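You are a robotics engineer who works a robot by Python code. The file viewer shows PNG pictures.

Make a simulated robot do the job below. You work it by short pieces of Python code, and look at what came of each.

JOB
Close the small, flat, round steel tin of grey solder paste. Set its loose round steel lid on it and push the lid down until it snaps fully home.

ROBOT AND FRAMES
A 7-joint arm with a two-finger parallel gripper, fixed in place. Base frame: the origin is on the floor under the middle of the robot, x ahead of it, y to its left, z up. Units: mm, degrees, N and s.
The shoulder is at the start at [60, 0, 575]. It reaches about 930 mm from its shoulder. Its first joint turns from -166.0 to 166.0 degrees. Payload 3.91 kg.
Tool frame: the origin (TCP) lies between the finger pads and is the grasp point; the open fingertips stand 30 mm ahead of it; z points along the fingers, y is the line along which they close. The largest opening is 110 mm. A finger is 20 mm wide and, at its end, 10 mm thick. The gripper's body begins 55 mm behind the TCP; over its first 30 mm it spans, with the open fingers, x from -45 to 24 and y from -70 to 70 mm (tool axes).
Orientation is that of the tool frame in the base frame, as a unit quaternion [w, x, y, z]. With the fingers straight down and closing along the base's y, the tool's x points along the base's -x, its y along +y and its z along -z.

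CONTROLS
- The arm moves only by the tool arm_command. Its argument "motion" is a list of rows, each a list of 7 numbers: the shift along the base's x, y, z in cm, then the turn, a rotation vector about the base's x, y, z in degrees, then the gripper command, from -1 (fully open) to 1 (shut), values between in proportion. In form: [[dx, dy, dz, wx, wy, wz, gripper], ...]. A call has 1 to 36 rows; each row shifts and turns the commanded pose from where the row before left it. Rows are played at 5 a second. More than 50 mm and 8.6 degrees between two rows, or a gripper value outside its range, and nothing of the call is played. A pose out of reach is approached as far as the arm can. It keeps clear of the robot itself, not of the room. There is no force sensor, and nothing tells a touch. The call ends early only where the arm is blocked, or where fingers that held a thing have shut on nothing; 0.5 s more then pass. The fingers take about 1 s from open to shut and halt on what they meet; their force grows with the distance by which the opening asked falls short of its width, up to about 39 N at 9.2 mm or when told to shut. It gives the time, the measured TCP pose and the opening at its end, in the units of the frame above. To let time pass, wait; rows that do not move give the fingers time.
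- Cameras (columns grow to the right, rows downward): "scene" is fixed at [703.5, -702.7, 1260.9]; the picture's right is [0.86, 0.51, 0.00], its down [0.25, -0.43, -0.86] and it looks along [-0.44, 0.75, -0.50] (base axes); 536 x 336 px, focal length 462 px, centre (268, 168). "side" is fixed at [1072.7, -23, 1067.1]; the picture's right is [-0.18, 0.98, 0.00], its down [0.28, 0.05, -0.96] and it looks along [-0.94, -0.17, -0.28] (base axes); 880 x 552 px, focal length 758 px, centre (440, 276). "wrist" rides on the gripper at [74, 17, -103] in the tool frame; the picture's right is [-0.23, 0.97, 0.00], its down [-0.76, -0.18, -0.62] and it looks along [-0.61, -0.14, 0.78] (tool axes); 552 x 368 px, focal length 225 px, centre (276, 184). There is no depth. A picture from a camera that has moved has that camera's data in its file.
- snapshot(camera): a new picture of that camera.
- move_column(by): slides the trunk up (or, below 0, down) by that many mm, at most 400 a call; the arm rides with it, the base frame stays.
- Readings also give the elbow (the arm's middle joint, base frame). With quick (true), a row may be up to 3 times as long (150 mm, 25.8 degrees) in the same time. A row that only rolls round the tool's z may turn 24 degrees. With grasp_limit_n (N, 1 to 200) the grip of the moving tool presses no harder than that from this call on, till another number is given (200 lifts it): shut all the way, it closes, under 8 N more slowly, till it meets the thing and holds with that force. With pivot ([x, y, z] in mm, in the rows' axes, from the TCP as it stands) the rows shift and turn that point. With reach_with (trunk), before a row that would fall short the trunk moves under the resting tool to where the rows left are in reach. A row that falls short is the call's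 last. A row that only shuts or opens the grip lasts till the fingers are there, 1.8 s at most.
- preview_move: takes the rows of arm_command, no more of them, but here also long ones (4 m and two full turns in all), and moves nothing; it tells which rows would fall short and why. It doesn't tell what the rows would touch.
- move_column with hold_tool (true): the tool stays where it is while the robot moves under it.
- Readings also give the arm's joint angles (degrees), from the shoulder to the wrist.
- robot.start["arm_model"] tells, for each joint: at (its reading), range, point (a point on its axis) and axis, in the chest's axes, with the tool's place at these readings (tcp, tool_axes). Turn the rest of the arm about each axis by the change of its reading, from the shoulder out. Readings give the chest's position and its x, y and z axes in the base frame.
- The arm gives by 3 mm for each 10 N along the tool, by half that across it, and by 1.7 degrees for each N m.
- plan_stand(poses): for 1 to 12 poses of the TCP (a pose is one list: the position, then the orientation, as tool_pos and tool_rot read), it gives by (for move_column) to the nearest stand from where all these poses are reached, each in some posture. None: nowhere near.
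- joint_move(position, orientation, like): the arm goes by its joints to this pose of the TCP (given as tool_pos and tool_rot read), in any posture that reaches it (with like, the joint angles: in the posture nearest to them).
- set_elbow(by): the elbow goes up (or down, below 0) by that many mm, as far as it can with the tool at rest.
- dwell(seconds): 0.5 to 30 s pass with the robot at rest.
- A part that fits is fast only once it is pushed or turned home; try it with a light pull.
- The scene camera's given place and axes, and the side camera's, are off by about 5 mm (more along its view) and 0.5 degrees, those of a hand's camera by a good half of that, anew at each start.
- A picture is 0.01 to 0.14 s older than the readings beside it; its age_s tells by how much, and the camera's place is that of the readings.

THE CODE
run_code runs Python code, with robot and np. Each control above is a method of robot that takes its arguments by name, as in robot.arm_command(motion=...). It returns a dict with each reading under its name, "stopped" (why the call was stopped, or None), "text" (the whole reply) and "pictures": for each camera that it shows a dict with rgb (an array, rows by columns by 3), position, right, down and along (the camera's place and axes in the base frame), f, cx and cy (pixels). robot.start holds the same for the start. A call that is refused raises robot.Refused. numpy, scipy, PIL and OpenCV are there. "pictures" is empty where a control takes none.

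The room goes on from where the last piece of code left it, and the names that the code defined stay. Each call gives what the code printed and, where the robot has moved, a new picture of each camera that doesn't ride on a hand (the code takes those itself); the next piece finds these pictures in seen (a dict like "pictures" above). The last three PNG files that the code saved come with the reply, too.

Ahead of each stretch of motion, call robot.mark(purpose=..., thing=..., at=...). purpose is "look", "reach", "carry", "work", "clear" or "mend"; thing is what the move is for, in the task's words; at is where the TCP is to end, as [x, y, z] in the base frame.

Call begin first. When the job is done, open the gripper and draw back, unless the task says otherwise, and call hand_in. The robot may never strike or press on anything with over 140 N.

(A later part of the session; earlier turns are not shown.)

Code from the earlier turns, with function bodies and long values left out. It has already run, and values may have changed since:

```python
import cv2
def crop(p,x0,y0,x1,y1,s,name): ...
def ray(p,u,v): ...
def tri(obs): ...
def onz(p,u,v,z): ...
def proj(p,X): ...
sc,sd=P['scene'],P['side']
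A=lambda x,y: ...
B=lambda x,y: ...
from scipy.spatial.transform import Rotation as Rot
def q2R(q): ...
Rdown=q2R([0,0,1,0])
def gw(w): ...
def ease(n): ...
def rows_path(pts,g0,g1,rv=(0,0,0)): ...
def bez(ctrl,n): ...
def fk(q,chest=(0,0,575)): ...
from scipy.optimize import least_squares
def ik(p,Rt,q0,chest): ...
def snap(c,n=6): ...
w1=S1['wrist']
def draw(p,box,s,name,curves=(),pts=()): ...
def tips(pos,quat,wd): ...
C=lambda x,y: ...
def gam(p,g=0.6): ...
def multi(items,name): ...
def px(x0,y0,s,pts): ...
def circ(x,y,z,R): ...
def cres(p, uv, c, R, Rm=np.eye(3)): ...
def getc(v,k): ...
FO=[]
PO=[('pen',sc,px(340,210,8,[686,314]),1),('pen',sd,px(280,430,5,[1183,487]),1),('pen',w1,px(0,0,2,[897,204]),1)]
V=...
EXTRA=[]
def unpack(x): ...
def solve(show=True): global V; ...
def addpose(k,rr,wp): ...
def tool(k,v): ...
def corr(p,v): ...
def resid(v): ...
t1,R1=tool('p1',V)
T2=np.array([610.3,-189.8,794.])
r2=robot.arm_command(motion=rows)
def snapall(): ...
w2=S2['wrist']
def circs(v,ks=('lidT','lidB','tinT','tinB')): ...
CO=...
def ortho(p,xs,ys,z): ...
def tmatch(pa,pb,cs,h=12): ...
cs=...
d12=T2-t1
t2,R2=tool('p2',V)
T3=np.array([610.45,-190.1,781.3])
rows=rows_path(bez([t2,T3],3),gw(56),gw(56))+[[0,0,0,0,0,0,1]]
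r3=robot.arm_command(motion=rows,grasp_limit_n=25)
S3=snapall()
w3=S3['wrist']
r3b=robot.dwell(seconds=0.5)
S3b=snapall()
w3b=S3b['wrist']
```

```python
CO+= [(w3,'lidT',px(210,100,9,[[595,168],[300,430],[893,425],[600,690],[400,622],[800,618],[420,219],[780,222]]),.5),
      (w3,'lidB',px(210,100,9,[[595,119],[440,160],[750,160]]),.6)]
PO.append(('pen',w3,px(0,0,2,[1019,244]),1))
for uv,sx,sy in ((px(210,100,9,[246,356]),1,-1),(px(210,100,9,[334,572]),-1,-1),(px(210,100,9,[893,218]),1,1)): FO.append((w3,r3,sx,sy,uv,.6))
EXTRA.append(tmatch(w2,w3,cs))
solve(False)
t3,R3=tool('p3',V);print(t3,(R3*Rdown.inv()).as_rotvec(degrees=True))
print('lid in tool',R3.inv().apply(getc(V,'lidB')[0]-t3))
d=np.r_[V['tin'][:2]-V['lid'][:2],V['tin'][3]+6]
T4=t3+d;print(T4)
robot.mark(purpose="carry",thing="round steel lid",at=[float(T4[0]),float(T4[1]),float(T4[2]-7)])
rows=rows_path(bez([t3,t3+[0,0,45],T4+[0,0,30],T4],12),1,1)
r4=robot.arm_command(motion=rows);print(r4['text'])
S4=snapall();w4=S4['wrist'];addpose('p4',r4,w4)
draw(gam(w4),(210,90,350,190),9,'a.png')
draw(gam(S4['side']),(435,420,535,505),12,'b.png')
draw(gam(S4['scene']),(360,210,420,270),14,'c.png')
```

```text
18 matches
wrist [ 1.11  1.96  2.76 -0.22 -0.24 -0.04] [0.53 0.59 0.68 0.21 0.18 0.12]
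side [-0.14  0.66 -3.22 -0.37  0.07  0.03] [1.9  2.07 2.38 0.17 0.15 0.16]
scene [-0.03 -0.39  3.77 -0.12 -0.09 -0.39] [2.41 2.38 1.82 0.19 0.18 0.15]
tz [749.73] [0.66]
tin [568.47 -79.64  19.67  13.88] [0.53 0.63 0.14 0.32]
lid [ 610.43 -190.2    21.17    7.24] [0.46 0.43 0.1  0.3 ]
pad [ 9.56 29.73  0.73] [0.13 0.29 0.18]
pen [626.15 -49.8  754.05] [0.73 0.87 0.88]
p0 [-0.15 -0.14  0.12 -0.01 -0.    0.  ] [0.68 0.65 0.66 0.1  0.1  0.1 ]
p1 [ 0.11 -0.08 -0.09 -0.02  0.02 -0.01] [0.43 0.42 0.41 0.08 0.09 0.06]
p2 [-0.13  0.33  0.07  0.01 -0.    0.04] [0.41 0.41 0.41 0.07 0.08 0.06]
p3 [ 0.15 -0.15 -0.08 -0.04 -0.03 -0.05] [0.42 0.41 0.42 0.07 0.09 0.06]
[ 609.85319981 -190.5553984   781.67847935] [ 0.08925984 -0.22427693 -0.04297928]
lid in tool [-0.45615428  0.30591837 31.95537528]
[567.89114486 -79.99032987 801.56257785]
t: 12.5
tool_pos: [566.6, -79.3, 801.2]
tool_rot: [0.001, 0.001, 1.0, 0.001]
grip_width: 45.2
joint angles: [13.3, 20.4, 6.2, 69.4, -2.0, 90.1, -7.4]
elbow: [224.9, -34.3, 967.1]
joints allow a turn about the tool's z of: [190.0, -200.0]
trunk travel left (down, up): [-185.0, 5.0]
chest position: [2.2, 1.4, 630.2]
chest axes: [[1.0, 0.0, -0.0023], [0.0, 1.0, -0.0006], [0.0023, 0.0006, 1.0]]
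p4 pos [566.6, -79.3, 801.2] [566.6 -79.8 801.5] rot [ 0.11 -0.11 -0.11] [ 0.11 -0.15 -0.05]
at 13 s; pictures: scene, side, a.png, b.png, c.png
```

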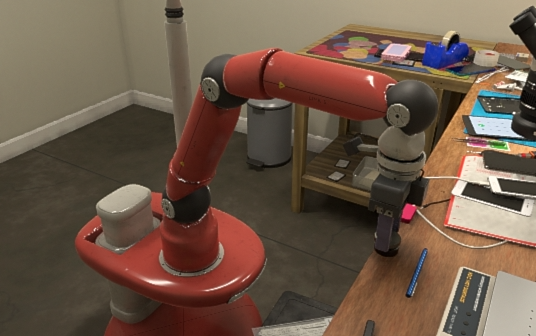

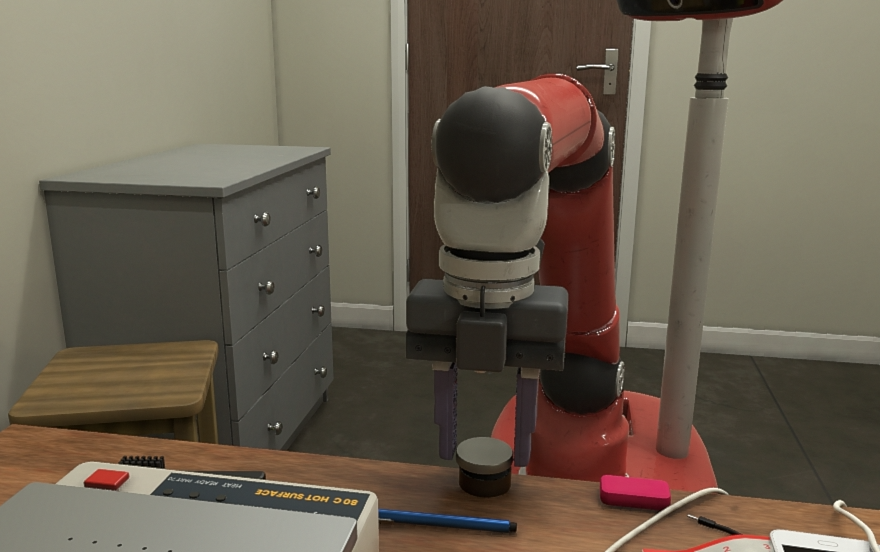

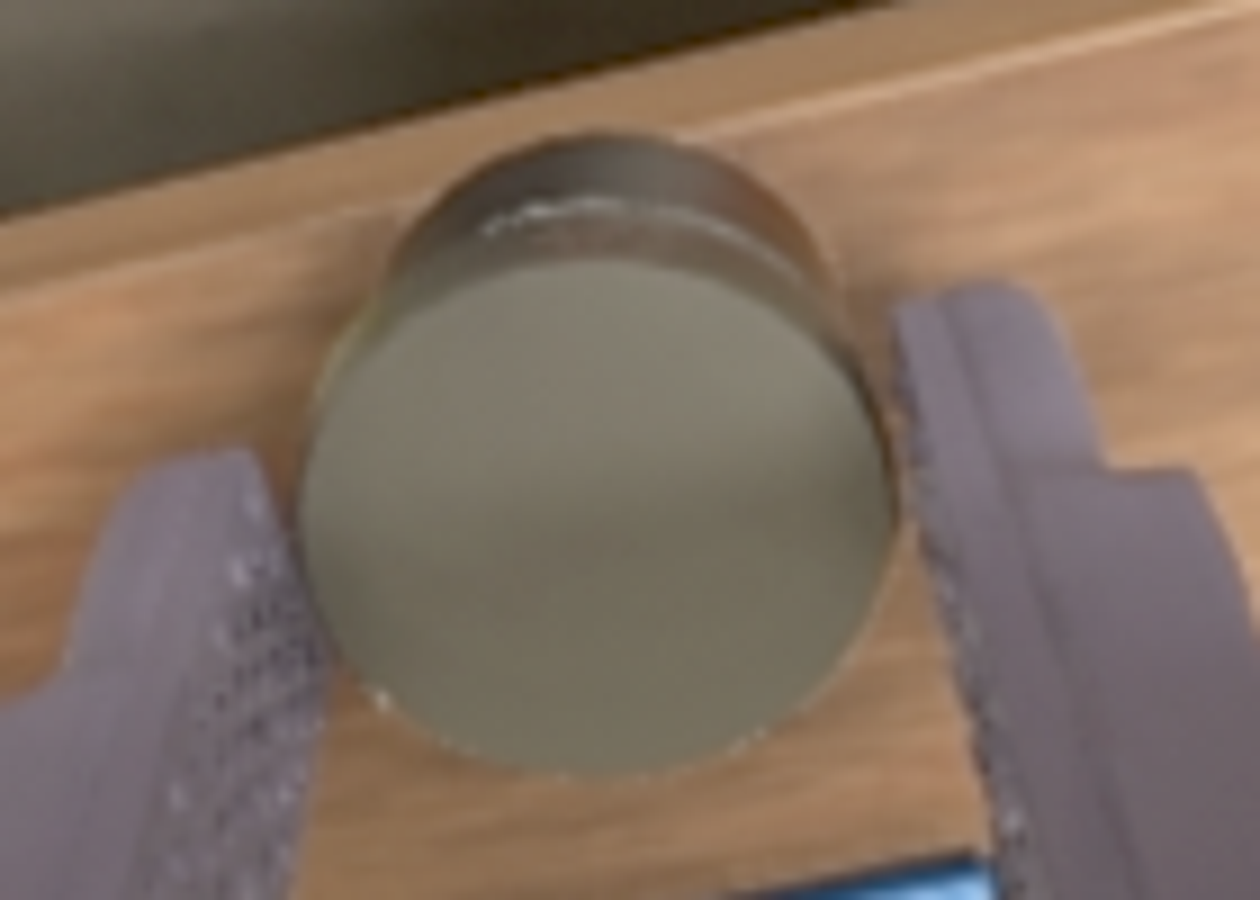

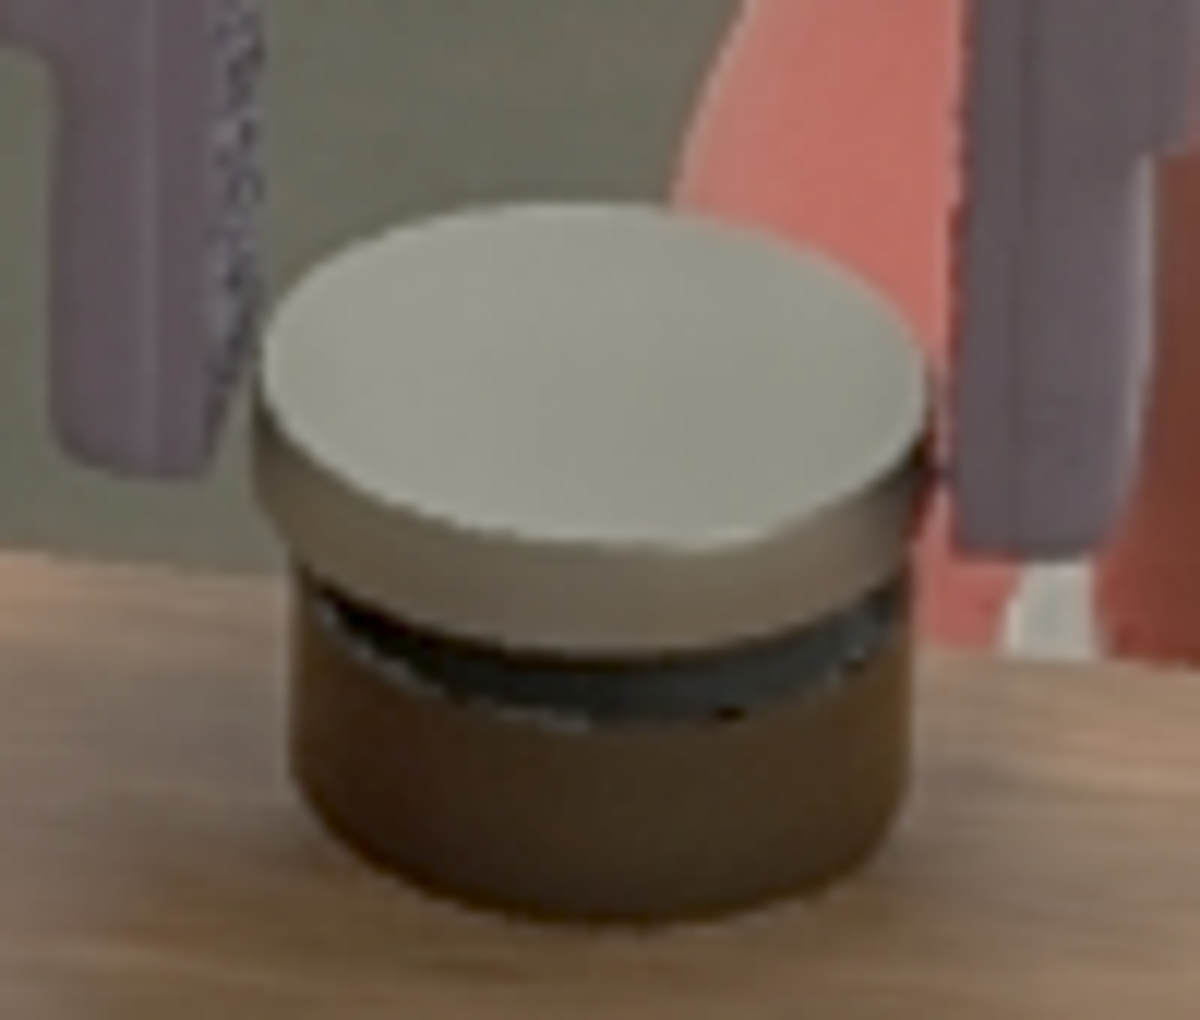

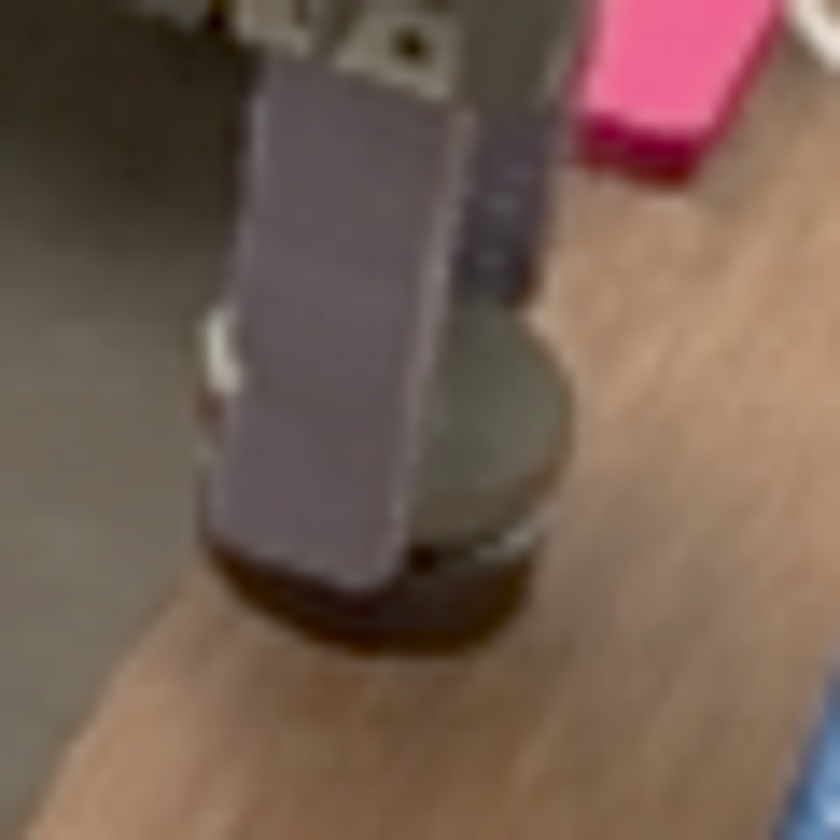

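```python
V['L4']=np.array([567.3,-79.4,769.5,0,0])
CO+=[(w4,'tinB',px(210,90,9,[[610,129],[510,151],[430,213],[390,275],[710,153],[790,212],[825,268]]),.3)]
LO=[(w4,'T',px(210,90,9,[[597,258],[300,520],[893,515],[600,780],[400,712],[800,708],[420,309],[780,312]]),.3),
    (sd,'T',px(435,420,12,[[570,200],[400,228],[300,288],[260,360],[300,442],[420,513],[600,547],[780,529],[890,463],[930,390],[880,297],[740,226]]),.3),
    (sd,'B',px(435,420,12,[[600,657],[480,642],[360,598],[275,530],[730,648],[840,608],[905,555]]),.3),
    (sc,'T',px(360,210,14,[[574,410],[545,338],[203,345]]),.5)]
def lidres(v,key,LO):
    Rm=Rot.from_rotvec(np.radians([v[key][3],v[key][4],0])).as_matrix()
    return np.concatenate([cres(corr(p,v),uv,v[key][:3]+(Rm[:,2]*v['lid'][3] if k=='T' else 0),v['lid'][2],Rm)/s for p,k,uv,s in LO])
EXTRA.append(lambda v:lidres(v,'L4',LO))
def same(v):
    a,Ra=tool('p3',v);b,Rb=tool('p4',v)
    return (Ra.inv().apply(getc(v,'lidB')[0]-a)-Rb.inv().apply(v['L4'][:3]-b))/.2
EXTRA.append(same)
for uv,sx,sy in ((px(435,420,12,[207,480]),-1,-1),(px(435,420,12,[953,557]),-1,1)): FO.append((sd,r4,sx,sy,uv,.6))
cs4=[(568,y) for y in (-230,-205,-180,-155,-130)]+[(585,y) for y in(-150,-30)]+[(603,y) for y in(-25,-10)]
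EXTRA.append(tmatch(w1,w4,cs4))
solve()
print('offset tin-lid',V['tin'][:2]-V['L4'][:2],'gap',V['L4'][2]-V['tz'][0]-V['tin'][3])
t4,R4=tool('p4',V);print(t4)
cc=circs(V,('tinT','tinB'))+[circ(*V['L4'][:3],V['lid'][2]),circ(*(V['L4'][:3]+[0,0,V['lid'][3]]),V['lid'][2])]
draw(gam(corr(w4,V)),(210,90,350,190),9,'a.png',cc)
draw(gam(corr(S4['side'],V)),(435,420,535,505),12,'b.png',cc)
```

```text
5 matches
wrist [ 0.66  2.28  2.67 -0.1  -0.09 -0.04] [0.34 0.53 0.57 0.18 0.12 0.11]
side [-0.29 -0.5  -5.01 -0.43  0.11 -0.  ] [1.76 1.9  1.95 0.16 0.15 0.13]
scene [ 0.13  0.05  3.74 -0.07 -0.11 -0.38] [2.37 2.31 1.76 0.18 0.17 0.15]
tz [749.45] [0.52]
tin [568.13 -79.13  19.65  14.19] [0.44 0.49 0.11 0.26]
lid [ 610.23 -190.05   21.12    7.61] [0.41 0.39 0.08 0.15]
pad [ 9.57 29.74  0.77] [0.13 0.29 0.15]
pen [625.93 -49.17 753.98] [0.66 0.74 0.78]
p0 [-0.25 -0.06  0.27 -0.    0.    0.01] [0.69 0.64 0.67 0.1  0.1  0.1 ]
p1 [ 0.01 -0.08  0.03  0.01  0.02 -0.01] [0.4  0.38 0.37 0.07 0.09 0.06]
p2 [-0.28  0.53  0.04  0.02  0.01  0.04] [0.37 0.37 0.36 0.06 0.08 0.06]
p3 [-0.03  0.09 -0.15 -0.04 -0.03 -0.05] [0.38 0.37 0.37 0.07 0.09 0.06]
p4 [ 0.55 -0.51 -0.2  -0.03 -0.    0.02] [0.42 0.48 0.39 0.09 0.1  0.08]
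L4 [ 5.6781e+02 -7.9980e+01  7.6912e+02 -4.8000e-01  2.2000e-01] [0.45 0.49 0.55 0.4  0.31]
[0.7, 0.6, 0.5, 0.4, 0.5, 0.5, 1.0, 0.2, 0.2, 0.3, 0.3, 0.1, 0.5, 0.6, 0.4, 0.3, 0.2, 0.4, 0.4, 0.2, 0.4, 0.6, 0.5, 0.4, 0.4, 0.6, 0.1, 0.3, 0.6, 0.3, 0.5, 0.5, 0.7, 0.4, 0.6, 0.9, 0.7, 0.3, 0.7, 0.7, 0.6, 0.7, 0.9, 0.8, 0.4, 1.3, 0.3, 1.2, 0.3, 0.3, 0.5, 0.2, 0.1, 0.4, 0.3, 0.5, 0.8, 0.4, 0.5, 0.5, 0.9, 0.3]
offset tin-lid [0.32109477 0.85057045] gap 5.474094615039812
[567.12396992 -80.0445976  801.13220641]
at 13 s; pictures: a.png, b.png
```

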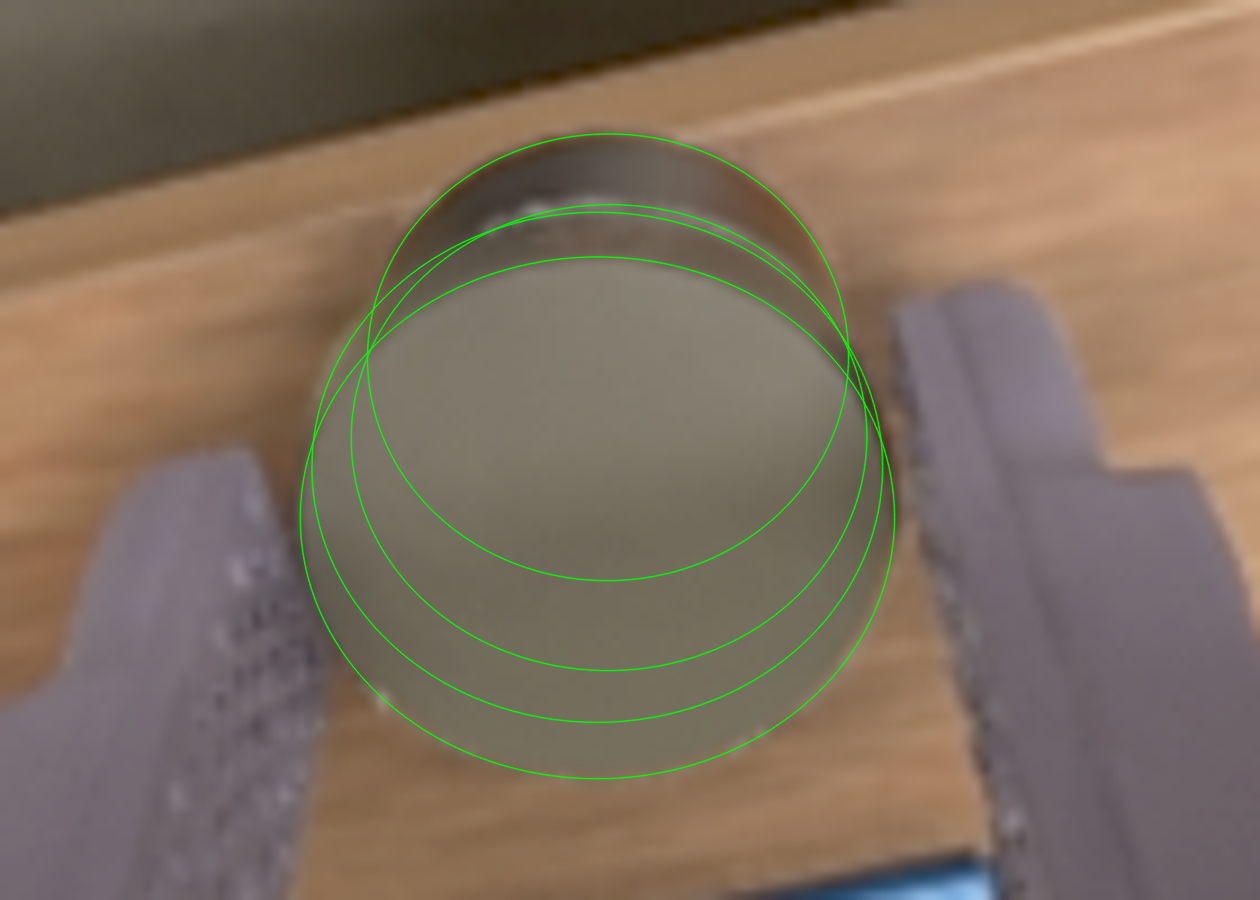

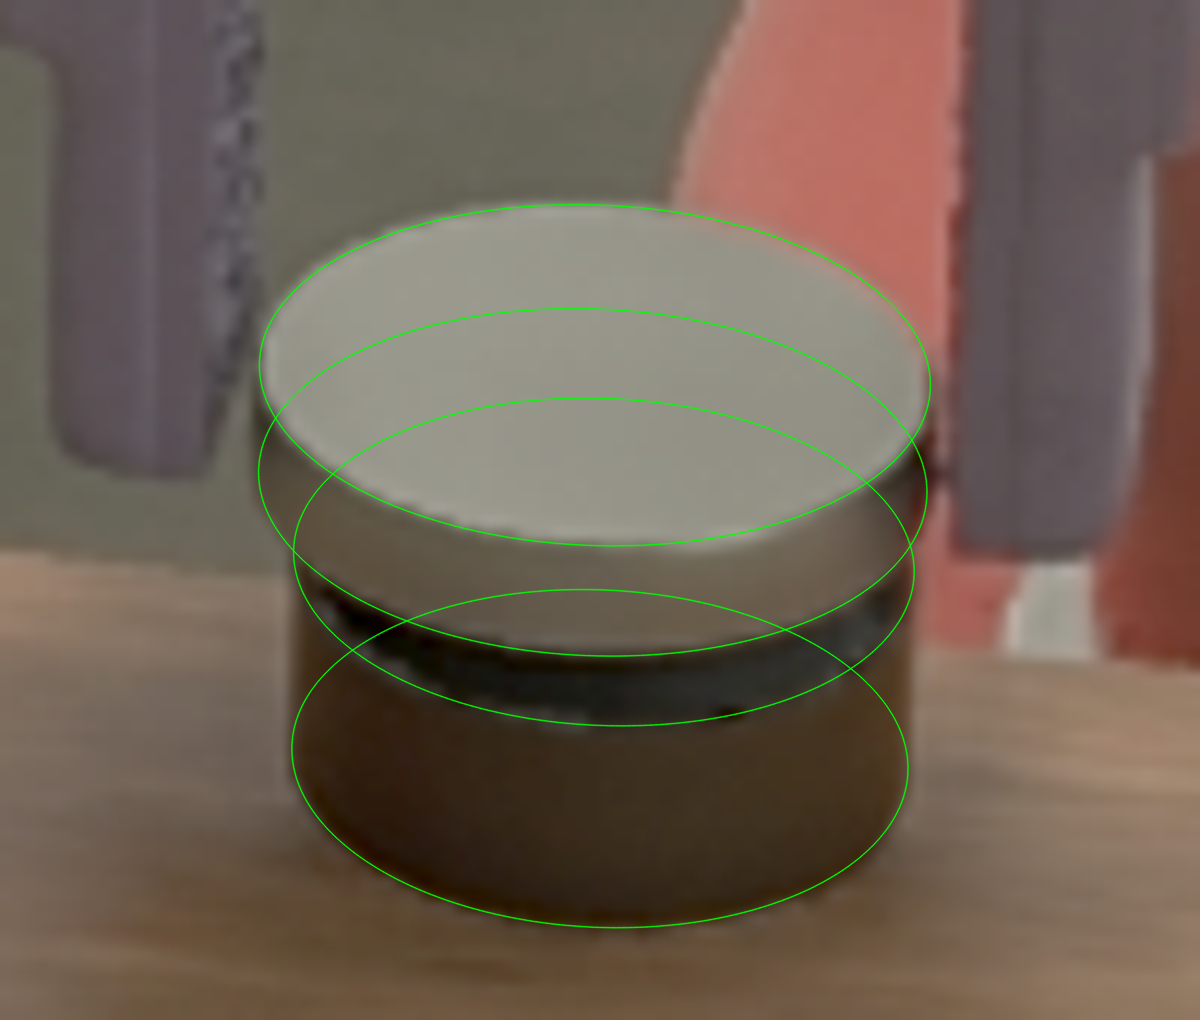

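```python
robot.mark(purpose="carry",thing="round steel lid",at=[567.6,-79.2,790])
rows=[[.04,.06,-.15,0,0,0,1],[.01,.02,-.22,0,0,0,1],[0,0,-.22,0,0,0,1],[0,0,-.22,0,0,0,1],[0,0,-.2,0,0,0,1],[0,0,-.14,0,0,0,1]]
r5=robot.arm_command(motion=rows);print(r5['text'])
cmdz=t4[2]-11.5;print('cmd z',cmdz)
S5=snapall();w5=S5['wrist'];addpose('p5',r5,w5)
draw(gam(w5),(210,90,350,190),9,'a.png')
draw(gam(S5['side']),(435,420,535,505),12,'b.png')
```

```text
t: 13.8
tool_pos: [568.3, -79.4, 794.0]
tool_rot: [0.004, 0.001, 1.0, 0.001]
grip_width: 45.2
joint angles: [13.3, 20.3, 6.2, 70.8, -1.9, 88.6, -7.4]
elbow: [224.9, -34.3, 967.1]
joints allow a turn about the tool's z of: [190.0, -200.0]
trunk travel left (down, up): [-185.0, 5.0]
chest position: [0.7, 0.0, 630.1]
chest axes: [[1.0, 0.0, -0.0014], [0.0, 1.0, -0.0007], [0.0014, 0.0007, 1.0]]
cmd z 789.6322064135768
p5 pos [568.3, -79.4, 794.0] [567.5 -81.2 794.1] rot [ 0.11 -0.46 -0.11] [ 0.17 -0.45 -0.02]
at 14 s; pictures: scene, side, a.png, b.png
```

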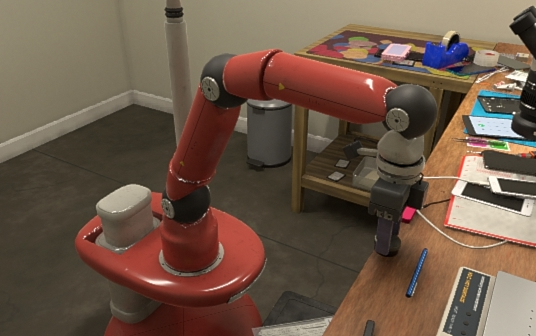

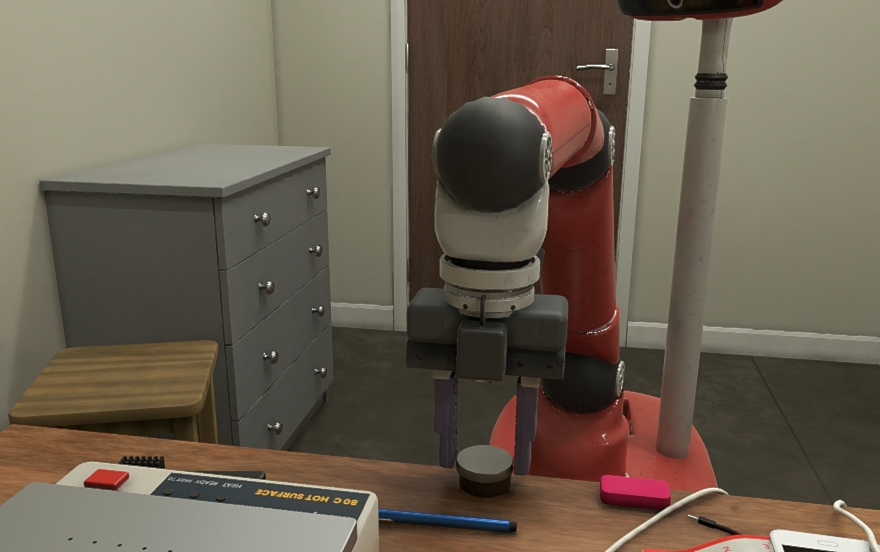

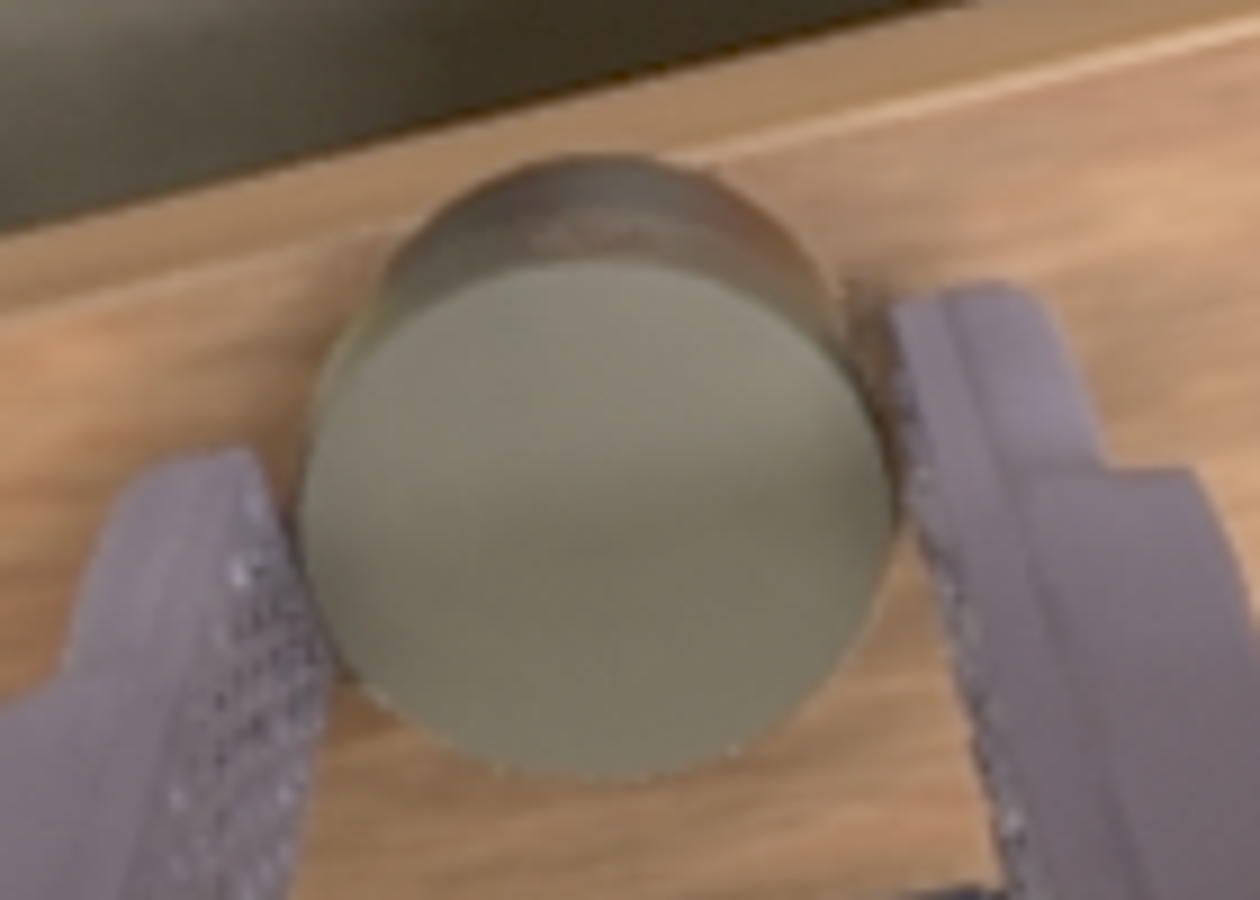

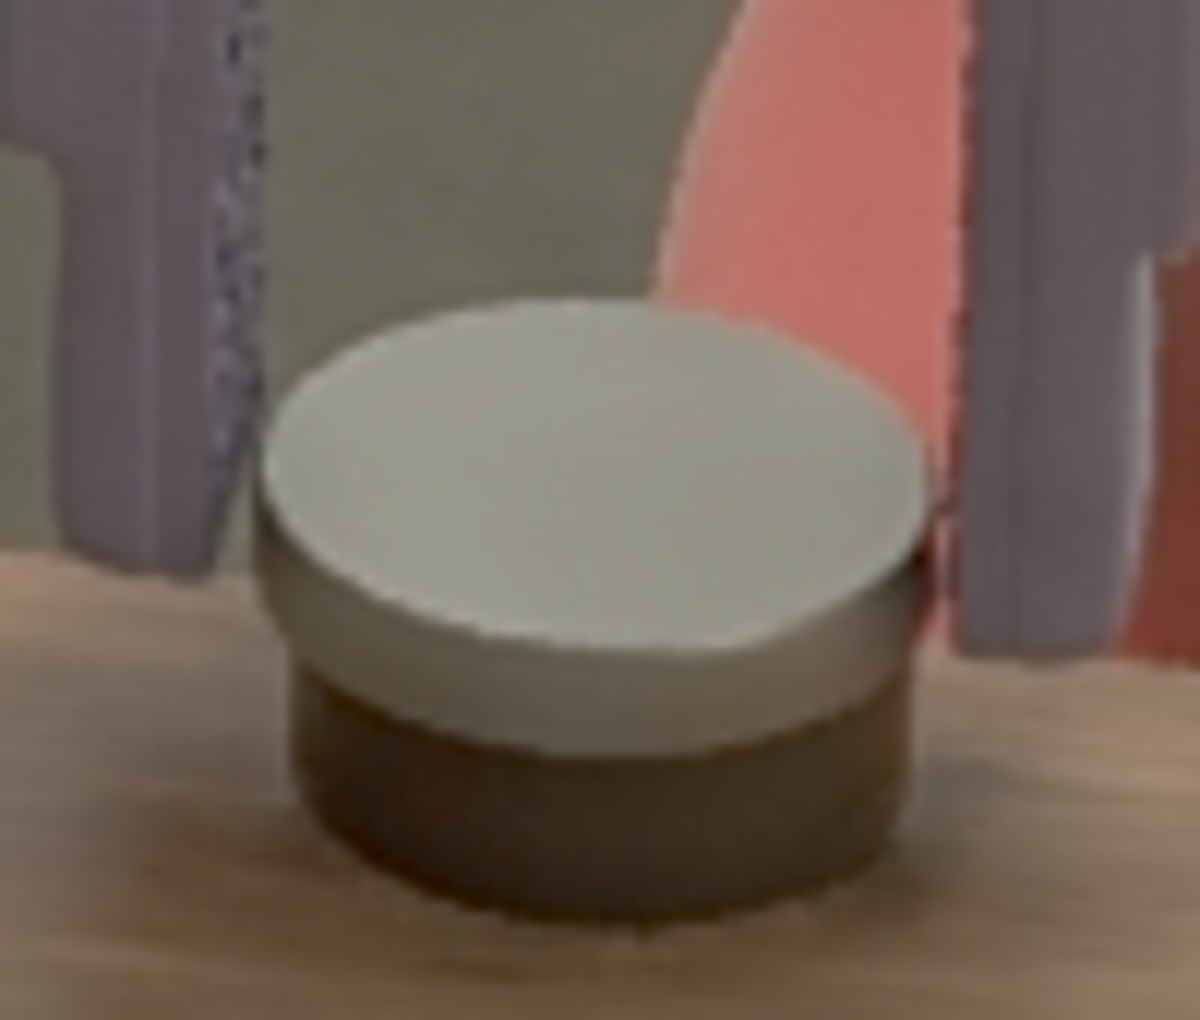

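```python
def lidfit(LO_):
    def f(x):
        v=dict(V);v['L']=x;return np.r_[lidres(v,'L',LO_),(x[:2]-V['tin'][:2])/2]
    s=least_squares(f,V['L4']);x=s.x
    print('lid-tin xy',(x[:2]-V['tin'][:2]).round(2),'lid bottom over table',round(x[2]-V['tz'][0],2),'lid top over rim',round(x[2]+V['lid'][3]-V['tz'][0]-V['tin'][3],2),'tilt',x[3:].round(2));return x
lidfit([(sd,'T',px(435,420,12,[[570,298],[400,327],[300,389],[261,462],[300,543],[420,615],[600,650],[780,630],[890,564],[931,490],[880,396],[740,324]]),.3),
    (sd,'B',px(435,420,12,[[600,758],[480,742],[360,699],[275,628],[730,749],[840,710],[905,657]]),.3)])
robot.mark(purpose="work",thing="round steel lid",at=[567.6,-79.2,789])
rows=[[0,.02,-.15,0,0,0,1],[0,.02,-.25,0,0,0,1],[0,0,-.25,0,0,0,1],[0,0,-.2,0,0,0,1],[0,0,-.1,0,0,0,1]]
r6=robot.arm_command(motion=rows,grasp_limit_n=200);print(r6['text'])
cmdz-=9.5;print('cmd z',cmdz)
S6=snapall();w6=S6['wrist'];addpose('p6',r6,w6)
draw(gam(w6),(210,90,350,190),9,'a.png')
draw(gam(S6['side']),(435,420,535,505),12,'b.png')
```

```text
lid-tin xy [-0.2  -0.66] lid bottom over table 12.62 lid top over rim 6.04 tilt [-0.5   0.06]
t: 15.0
tool_pos: [567.6, -79.8, 788.6]
tool_rot: [0.008, 0.002, 1.0, -0.001]
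grip_width: 44.8
joint angles: [13.2, 20.1, 6.1, 72.1, -2.1, 87.1, -7.3]
elbow: [219.3, -34.5, 969.3]
joints allow a turn about the tool's z of: [190.0, -200.0]
trunk travel left (down, up): [-185.0, 5.0]
chest position: [0.3, -0.2, 630.5]
chest axes: [[1.0, 0.0, -0.0002], [0.0, 1.0, -0.0007], [0.0002, 0.0007, 1.0]]
cmd z 780.1322064135768
p6 pos [567.6, -79.8, 788.6] [567.8 -79.2 787.6] rot [-0.11 -0.92 -0.23] [-0.11 -0.75  0.  ]
at 15 s; pictures: scene, side, a.png, b.png
```

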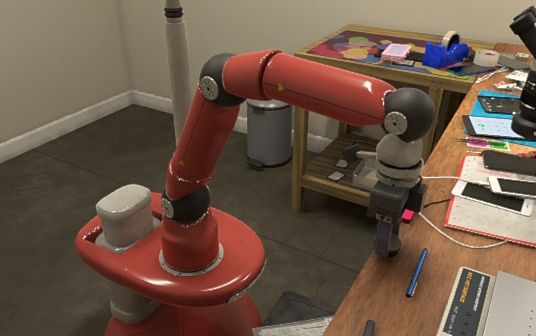

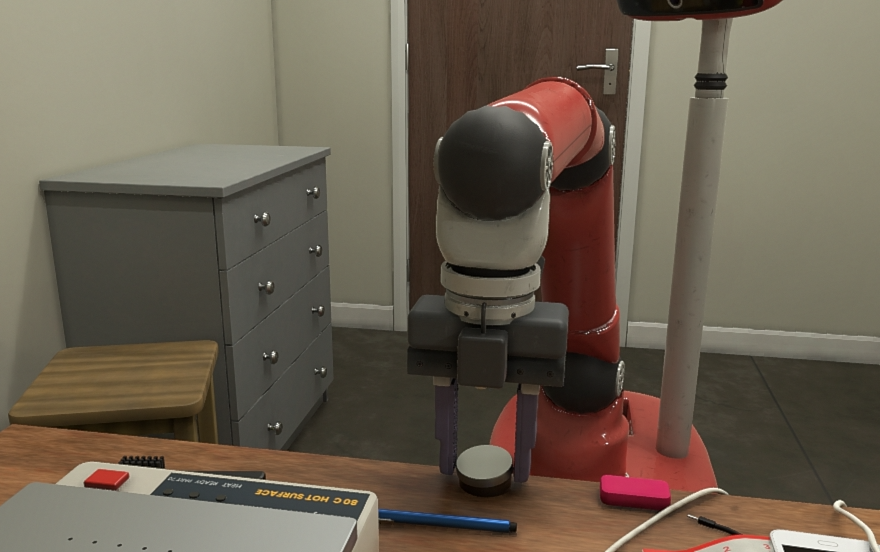

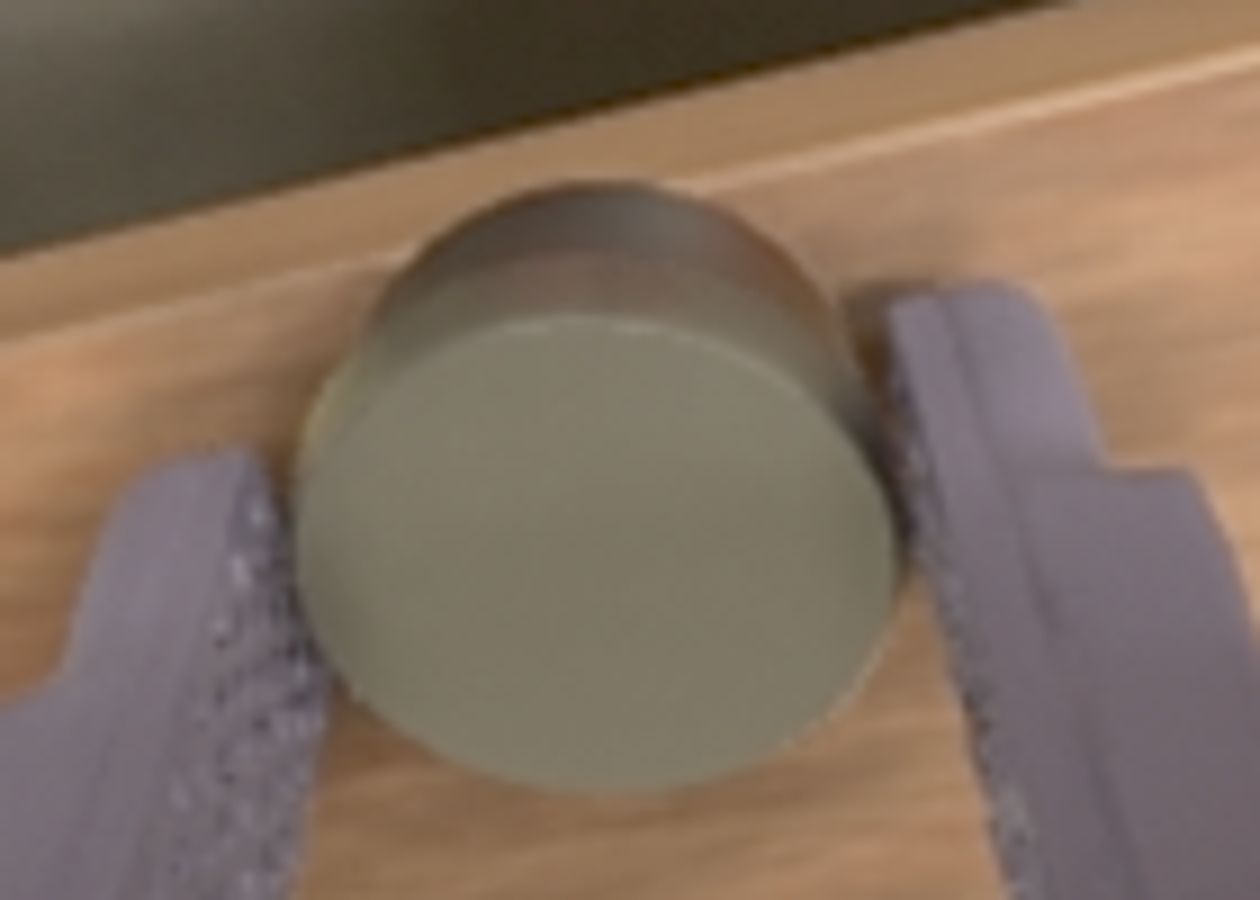

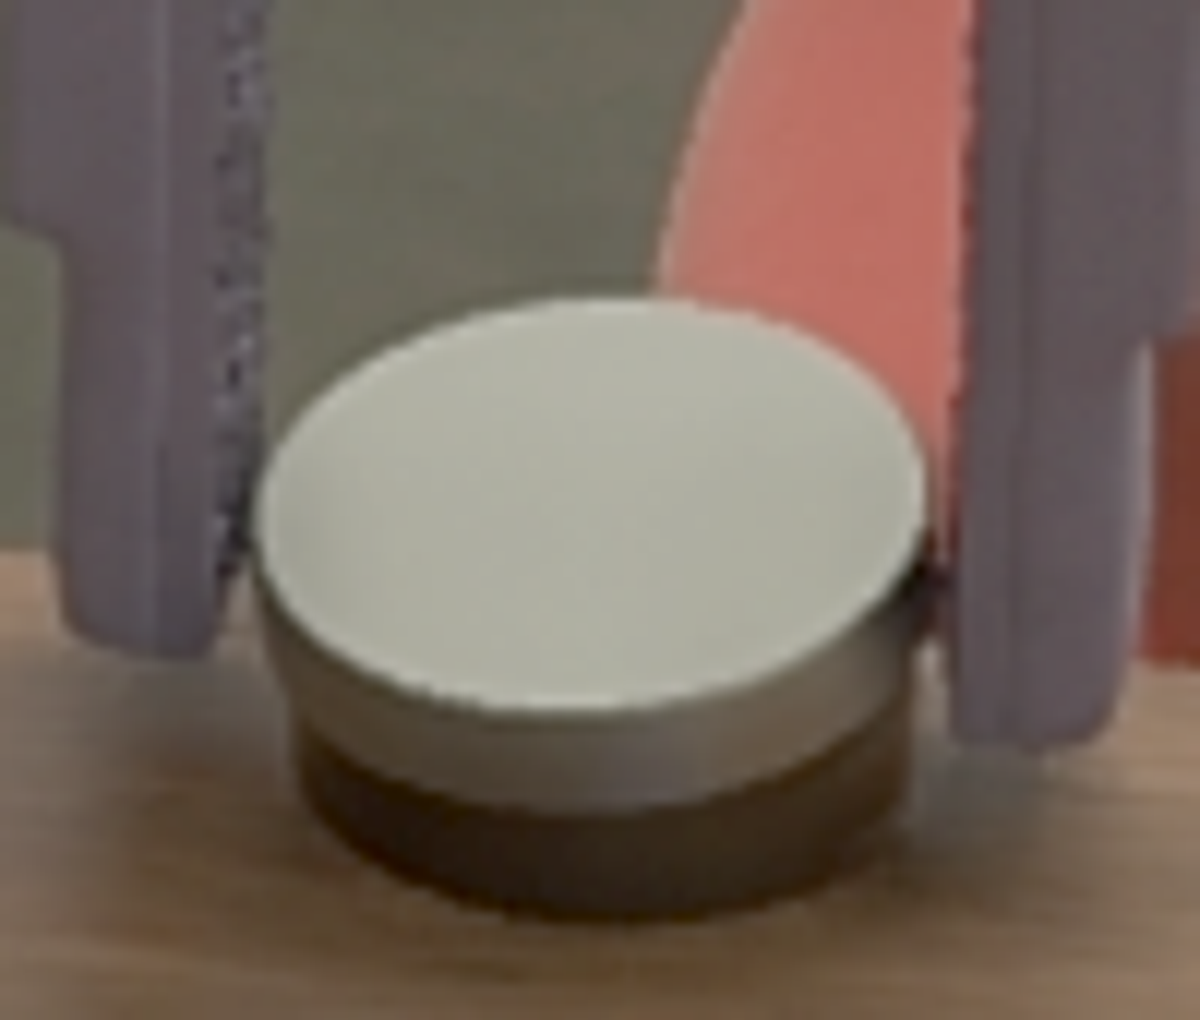

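```python
PO.append(('pen',w4,proj(corr(w4,V),V['pen']),5))
def posefit(key,pw,tinB,extra=None):
    def f(x):
        v=dict(V);v[key]=x
        R=[x/[.7,.7,.7,.1,.1,.1]]
        if tinB is not None: R.append(cres(corr(pw,v),tinB,*getc(v,'tinB'))/.3)
        if extra: R.append(extra(v))
        return np.concatenate(R)
    s=least_squares(f,V[key]);V[key]=s.x;print(key,tool(key,V)[0].round(2),(tool(key,V)[1]*Rdown.inv()).as_rotvec(degrees=True).round(2),np.abs(s.fun).max().round(1))
cs5=[(565,y) for y in (-230,-205,-180,-155,-130)]+[(590,y) for y in(-150,-20)]+[(610,y) for y in(-20,-5)]+[(560,-35),(600,-190),(640,-200),(630,-230)]
tb6=px(210,90,9,[[605,179],[500,202],[420,259],[375,320],[710,204],[790,264],[832,325]])
posefit('p5',w5,None,tmatch(w4,w5,cs5,9))
posefit('p6',w6,None,tmatch(w4,w6,cs5,9))
print('tin resid',cres(corr(w6,V),tb6,*getc(V,'tinB')).round(2))
LO6=[(sd,'T',px(435,420,12,[[620,295],[450,325],[320,405],[256,520],[300,625],[420,692],[570,713],[740,680],[870,595],[928,485],[880,382],[760,315]]),.3),
    (sd,'B',px(435,420,12,[[570,817],[450,801],[340,752],[700,801],[820,750],[900,685]]),.3),
    (w6,'T',px(210,90,9,[[580,313],[296,548],[897,560],[615,793],[400,728],[800,738],[420,357],[780,374]]),.3)]
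x6=lidfit(LO6)
def lidcirc(x):
    Rm=Rot.from_rotvec(np.radians([x[3],x[4],0]))
    return [Rm.apply(circ(0,0,h,V['lid'][2]))+x[:3] for h in(0,V['lid'][3])]
b=lidcirc(x6)[0]
for a in range(0,360,30): print(a,round(b[a,2]-V['tz'][0]-V['tin'][3],1),round(np.hypot(*(b[a,:2]-V['tin'][:2])),1))
draw(gam(corr(w6,V)),(210,90,350,190),9,'a.png',lidcirc(x6)+circs(V,('tinT','tinB')))
draw(gam(corr(S6['side'],V)),(435,420,535,505),12,'b.png',lidcirc(x6)+circs(V,('tinT','tinB')))
```

```text
12 matches
p5 [567.66 -79.94 794.46] [ 0.17 -0.46 -0.05] 2.2
12 matches
p6 [567.5  -79.52 788.7 ] [-0.09 -0.84 -0.13] 1.7
tin resid [ 0.76  0.27 -0.45 -0.65  0.38 -0.24 -0.39]
lid-tin xy [ 0.13 -0.01] lid bottom over table 11.3 lid top over rim 4.72 tilt [5.46 7.01]
0 -5.5 21.1
30 -4.1 21.2
60 -2.4 21.2
90 -0.9 21.0
120 0.1 20.8
150 0.3 20.8
180 -0.3 20.8
210 -1.7 21.0
240 -3.3 21.1
270 -4.9 21.0
300 -5.9 21.0
330 -6.1 21.0
at 15 s; pictures: a.png, b.png
```

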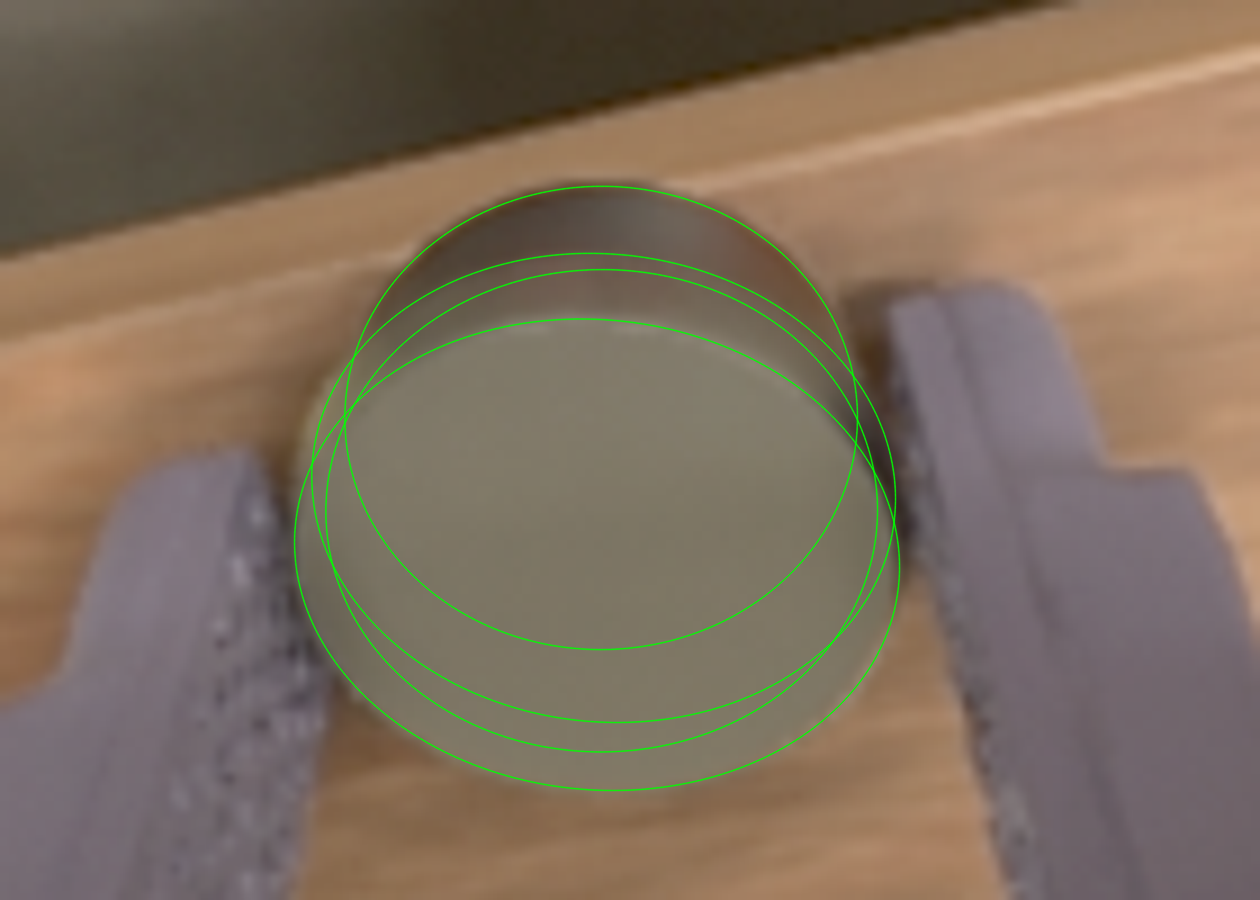

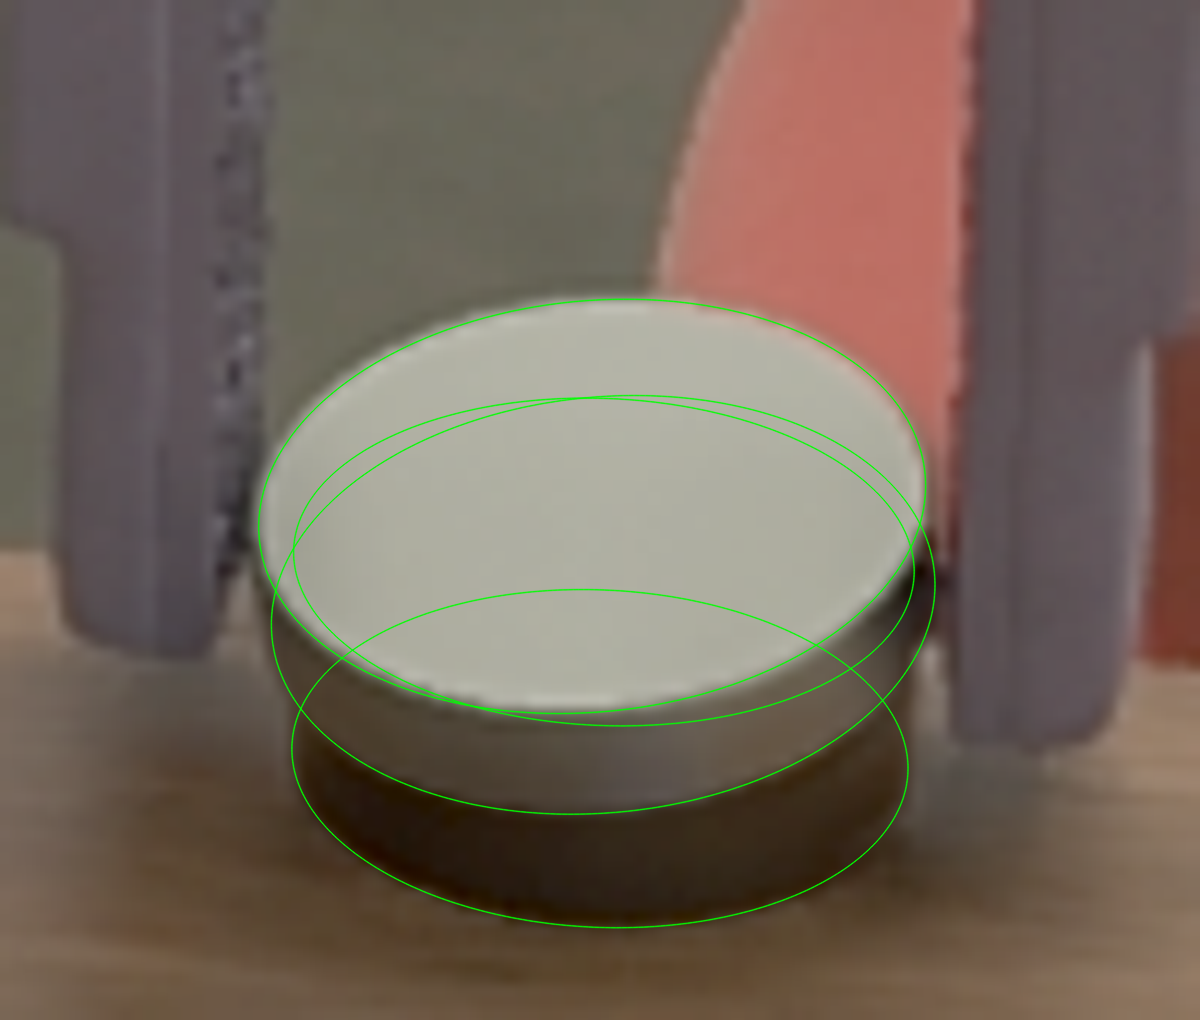

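```python
robot.mark(purpose="mend",thing="round steel lid",at=[567.2,-78.6,790])
rows=[[0,0,.25,0,0,0,1],[0,0,.35,0,0,0,1],[-.01,.01,.27,0,0,0,1],[-.02,.02,.12,0,0,0,1]]
r7=robot.arm_command(motion=rows);print(r7['text'])
cmdz+=9.9;print('cmd z',cmdz)
S7=snapall();w7=S7['wrist'];addpose('p7',r7,w7)
posefit('p7',w7,None,tmatch(w4,w7,cs5,9))
draw(gam(w7),(210,90,350,190),9,'a.png')
draw(gam(S7['side']),(435,420,535,505),12,'b.png')
```

```text
t: 16.1
tool_pos: [568.5, -77.0, 789.6]
tool_rot: [0.003, 0.0, 1.0, 0.0]
grip_width: 44.8
joint angles: [13.1, 20.1, 6.1, 71.7, -2.0, 87.8, -7.2]
elbow: [222.5, -29.9, 965.1]
joints allow a turn about the tool's z of: [190.0, -200.0]
trunk travel left (down, up): [-185.0, 5.0]
chest position: [-0.1, 0.5, 629.3]
chest axes: [[1.0, 0.0001, -0.0023], [-0.0001, 1.0, -0.0006], [0.0023, 0.0006, 1.0]]
cmd z 790.0322064135768
p7 pos [568.5, -77.0, 789.6] [567.4 -77.8 788.8] rot [ 0.   -0.34  0.  ] [ 0.04 -0.38  0.03]
11 matches
p7 [568.23 -78.61 788.9 ] [ 0.04 -0.37 -0.07] 3.7
at 16 s; pictures: scene, side, a.png, b.png
```

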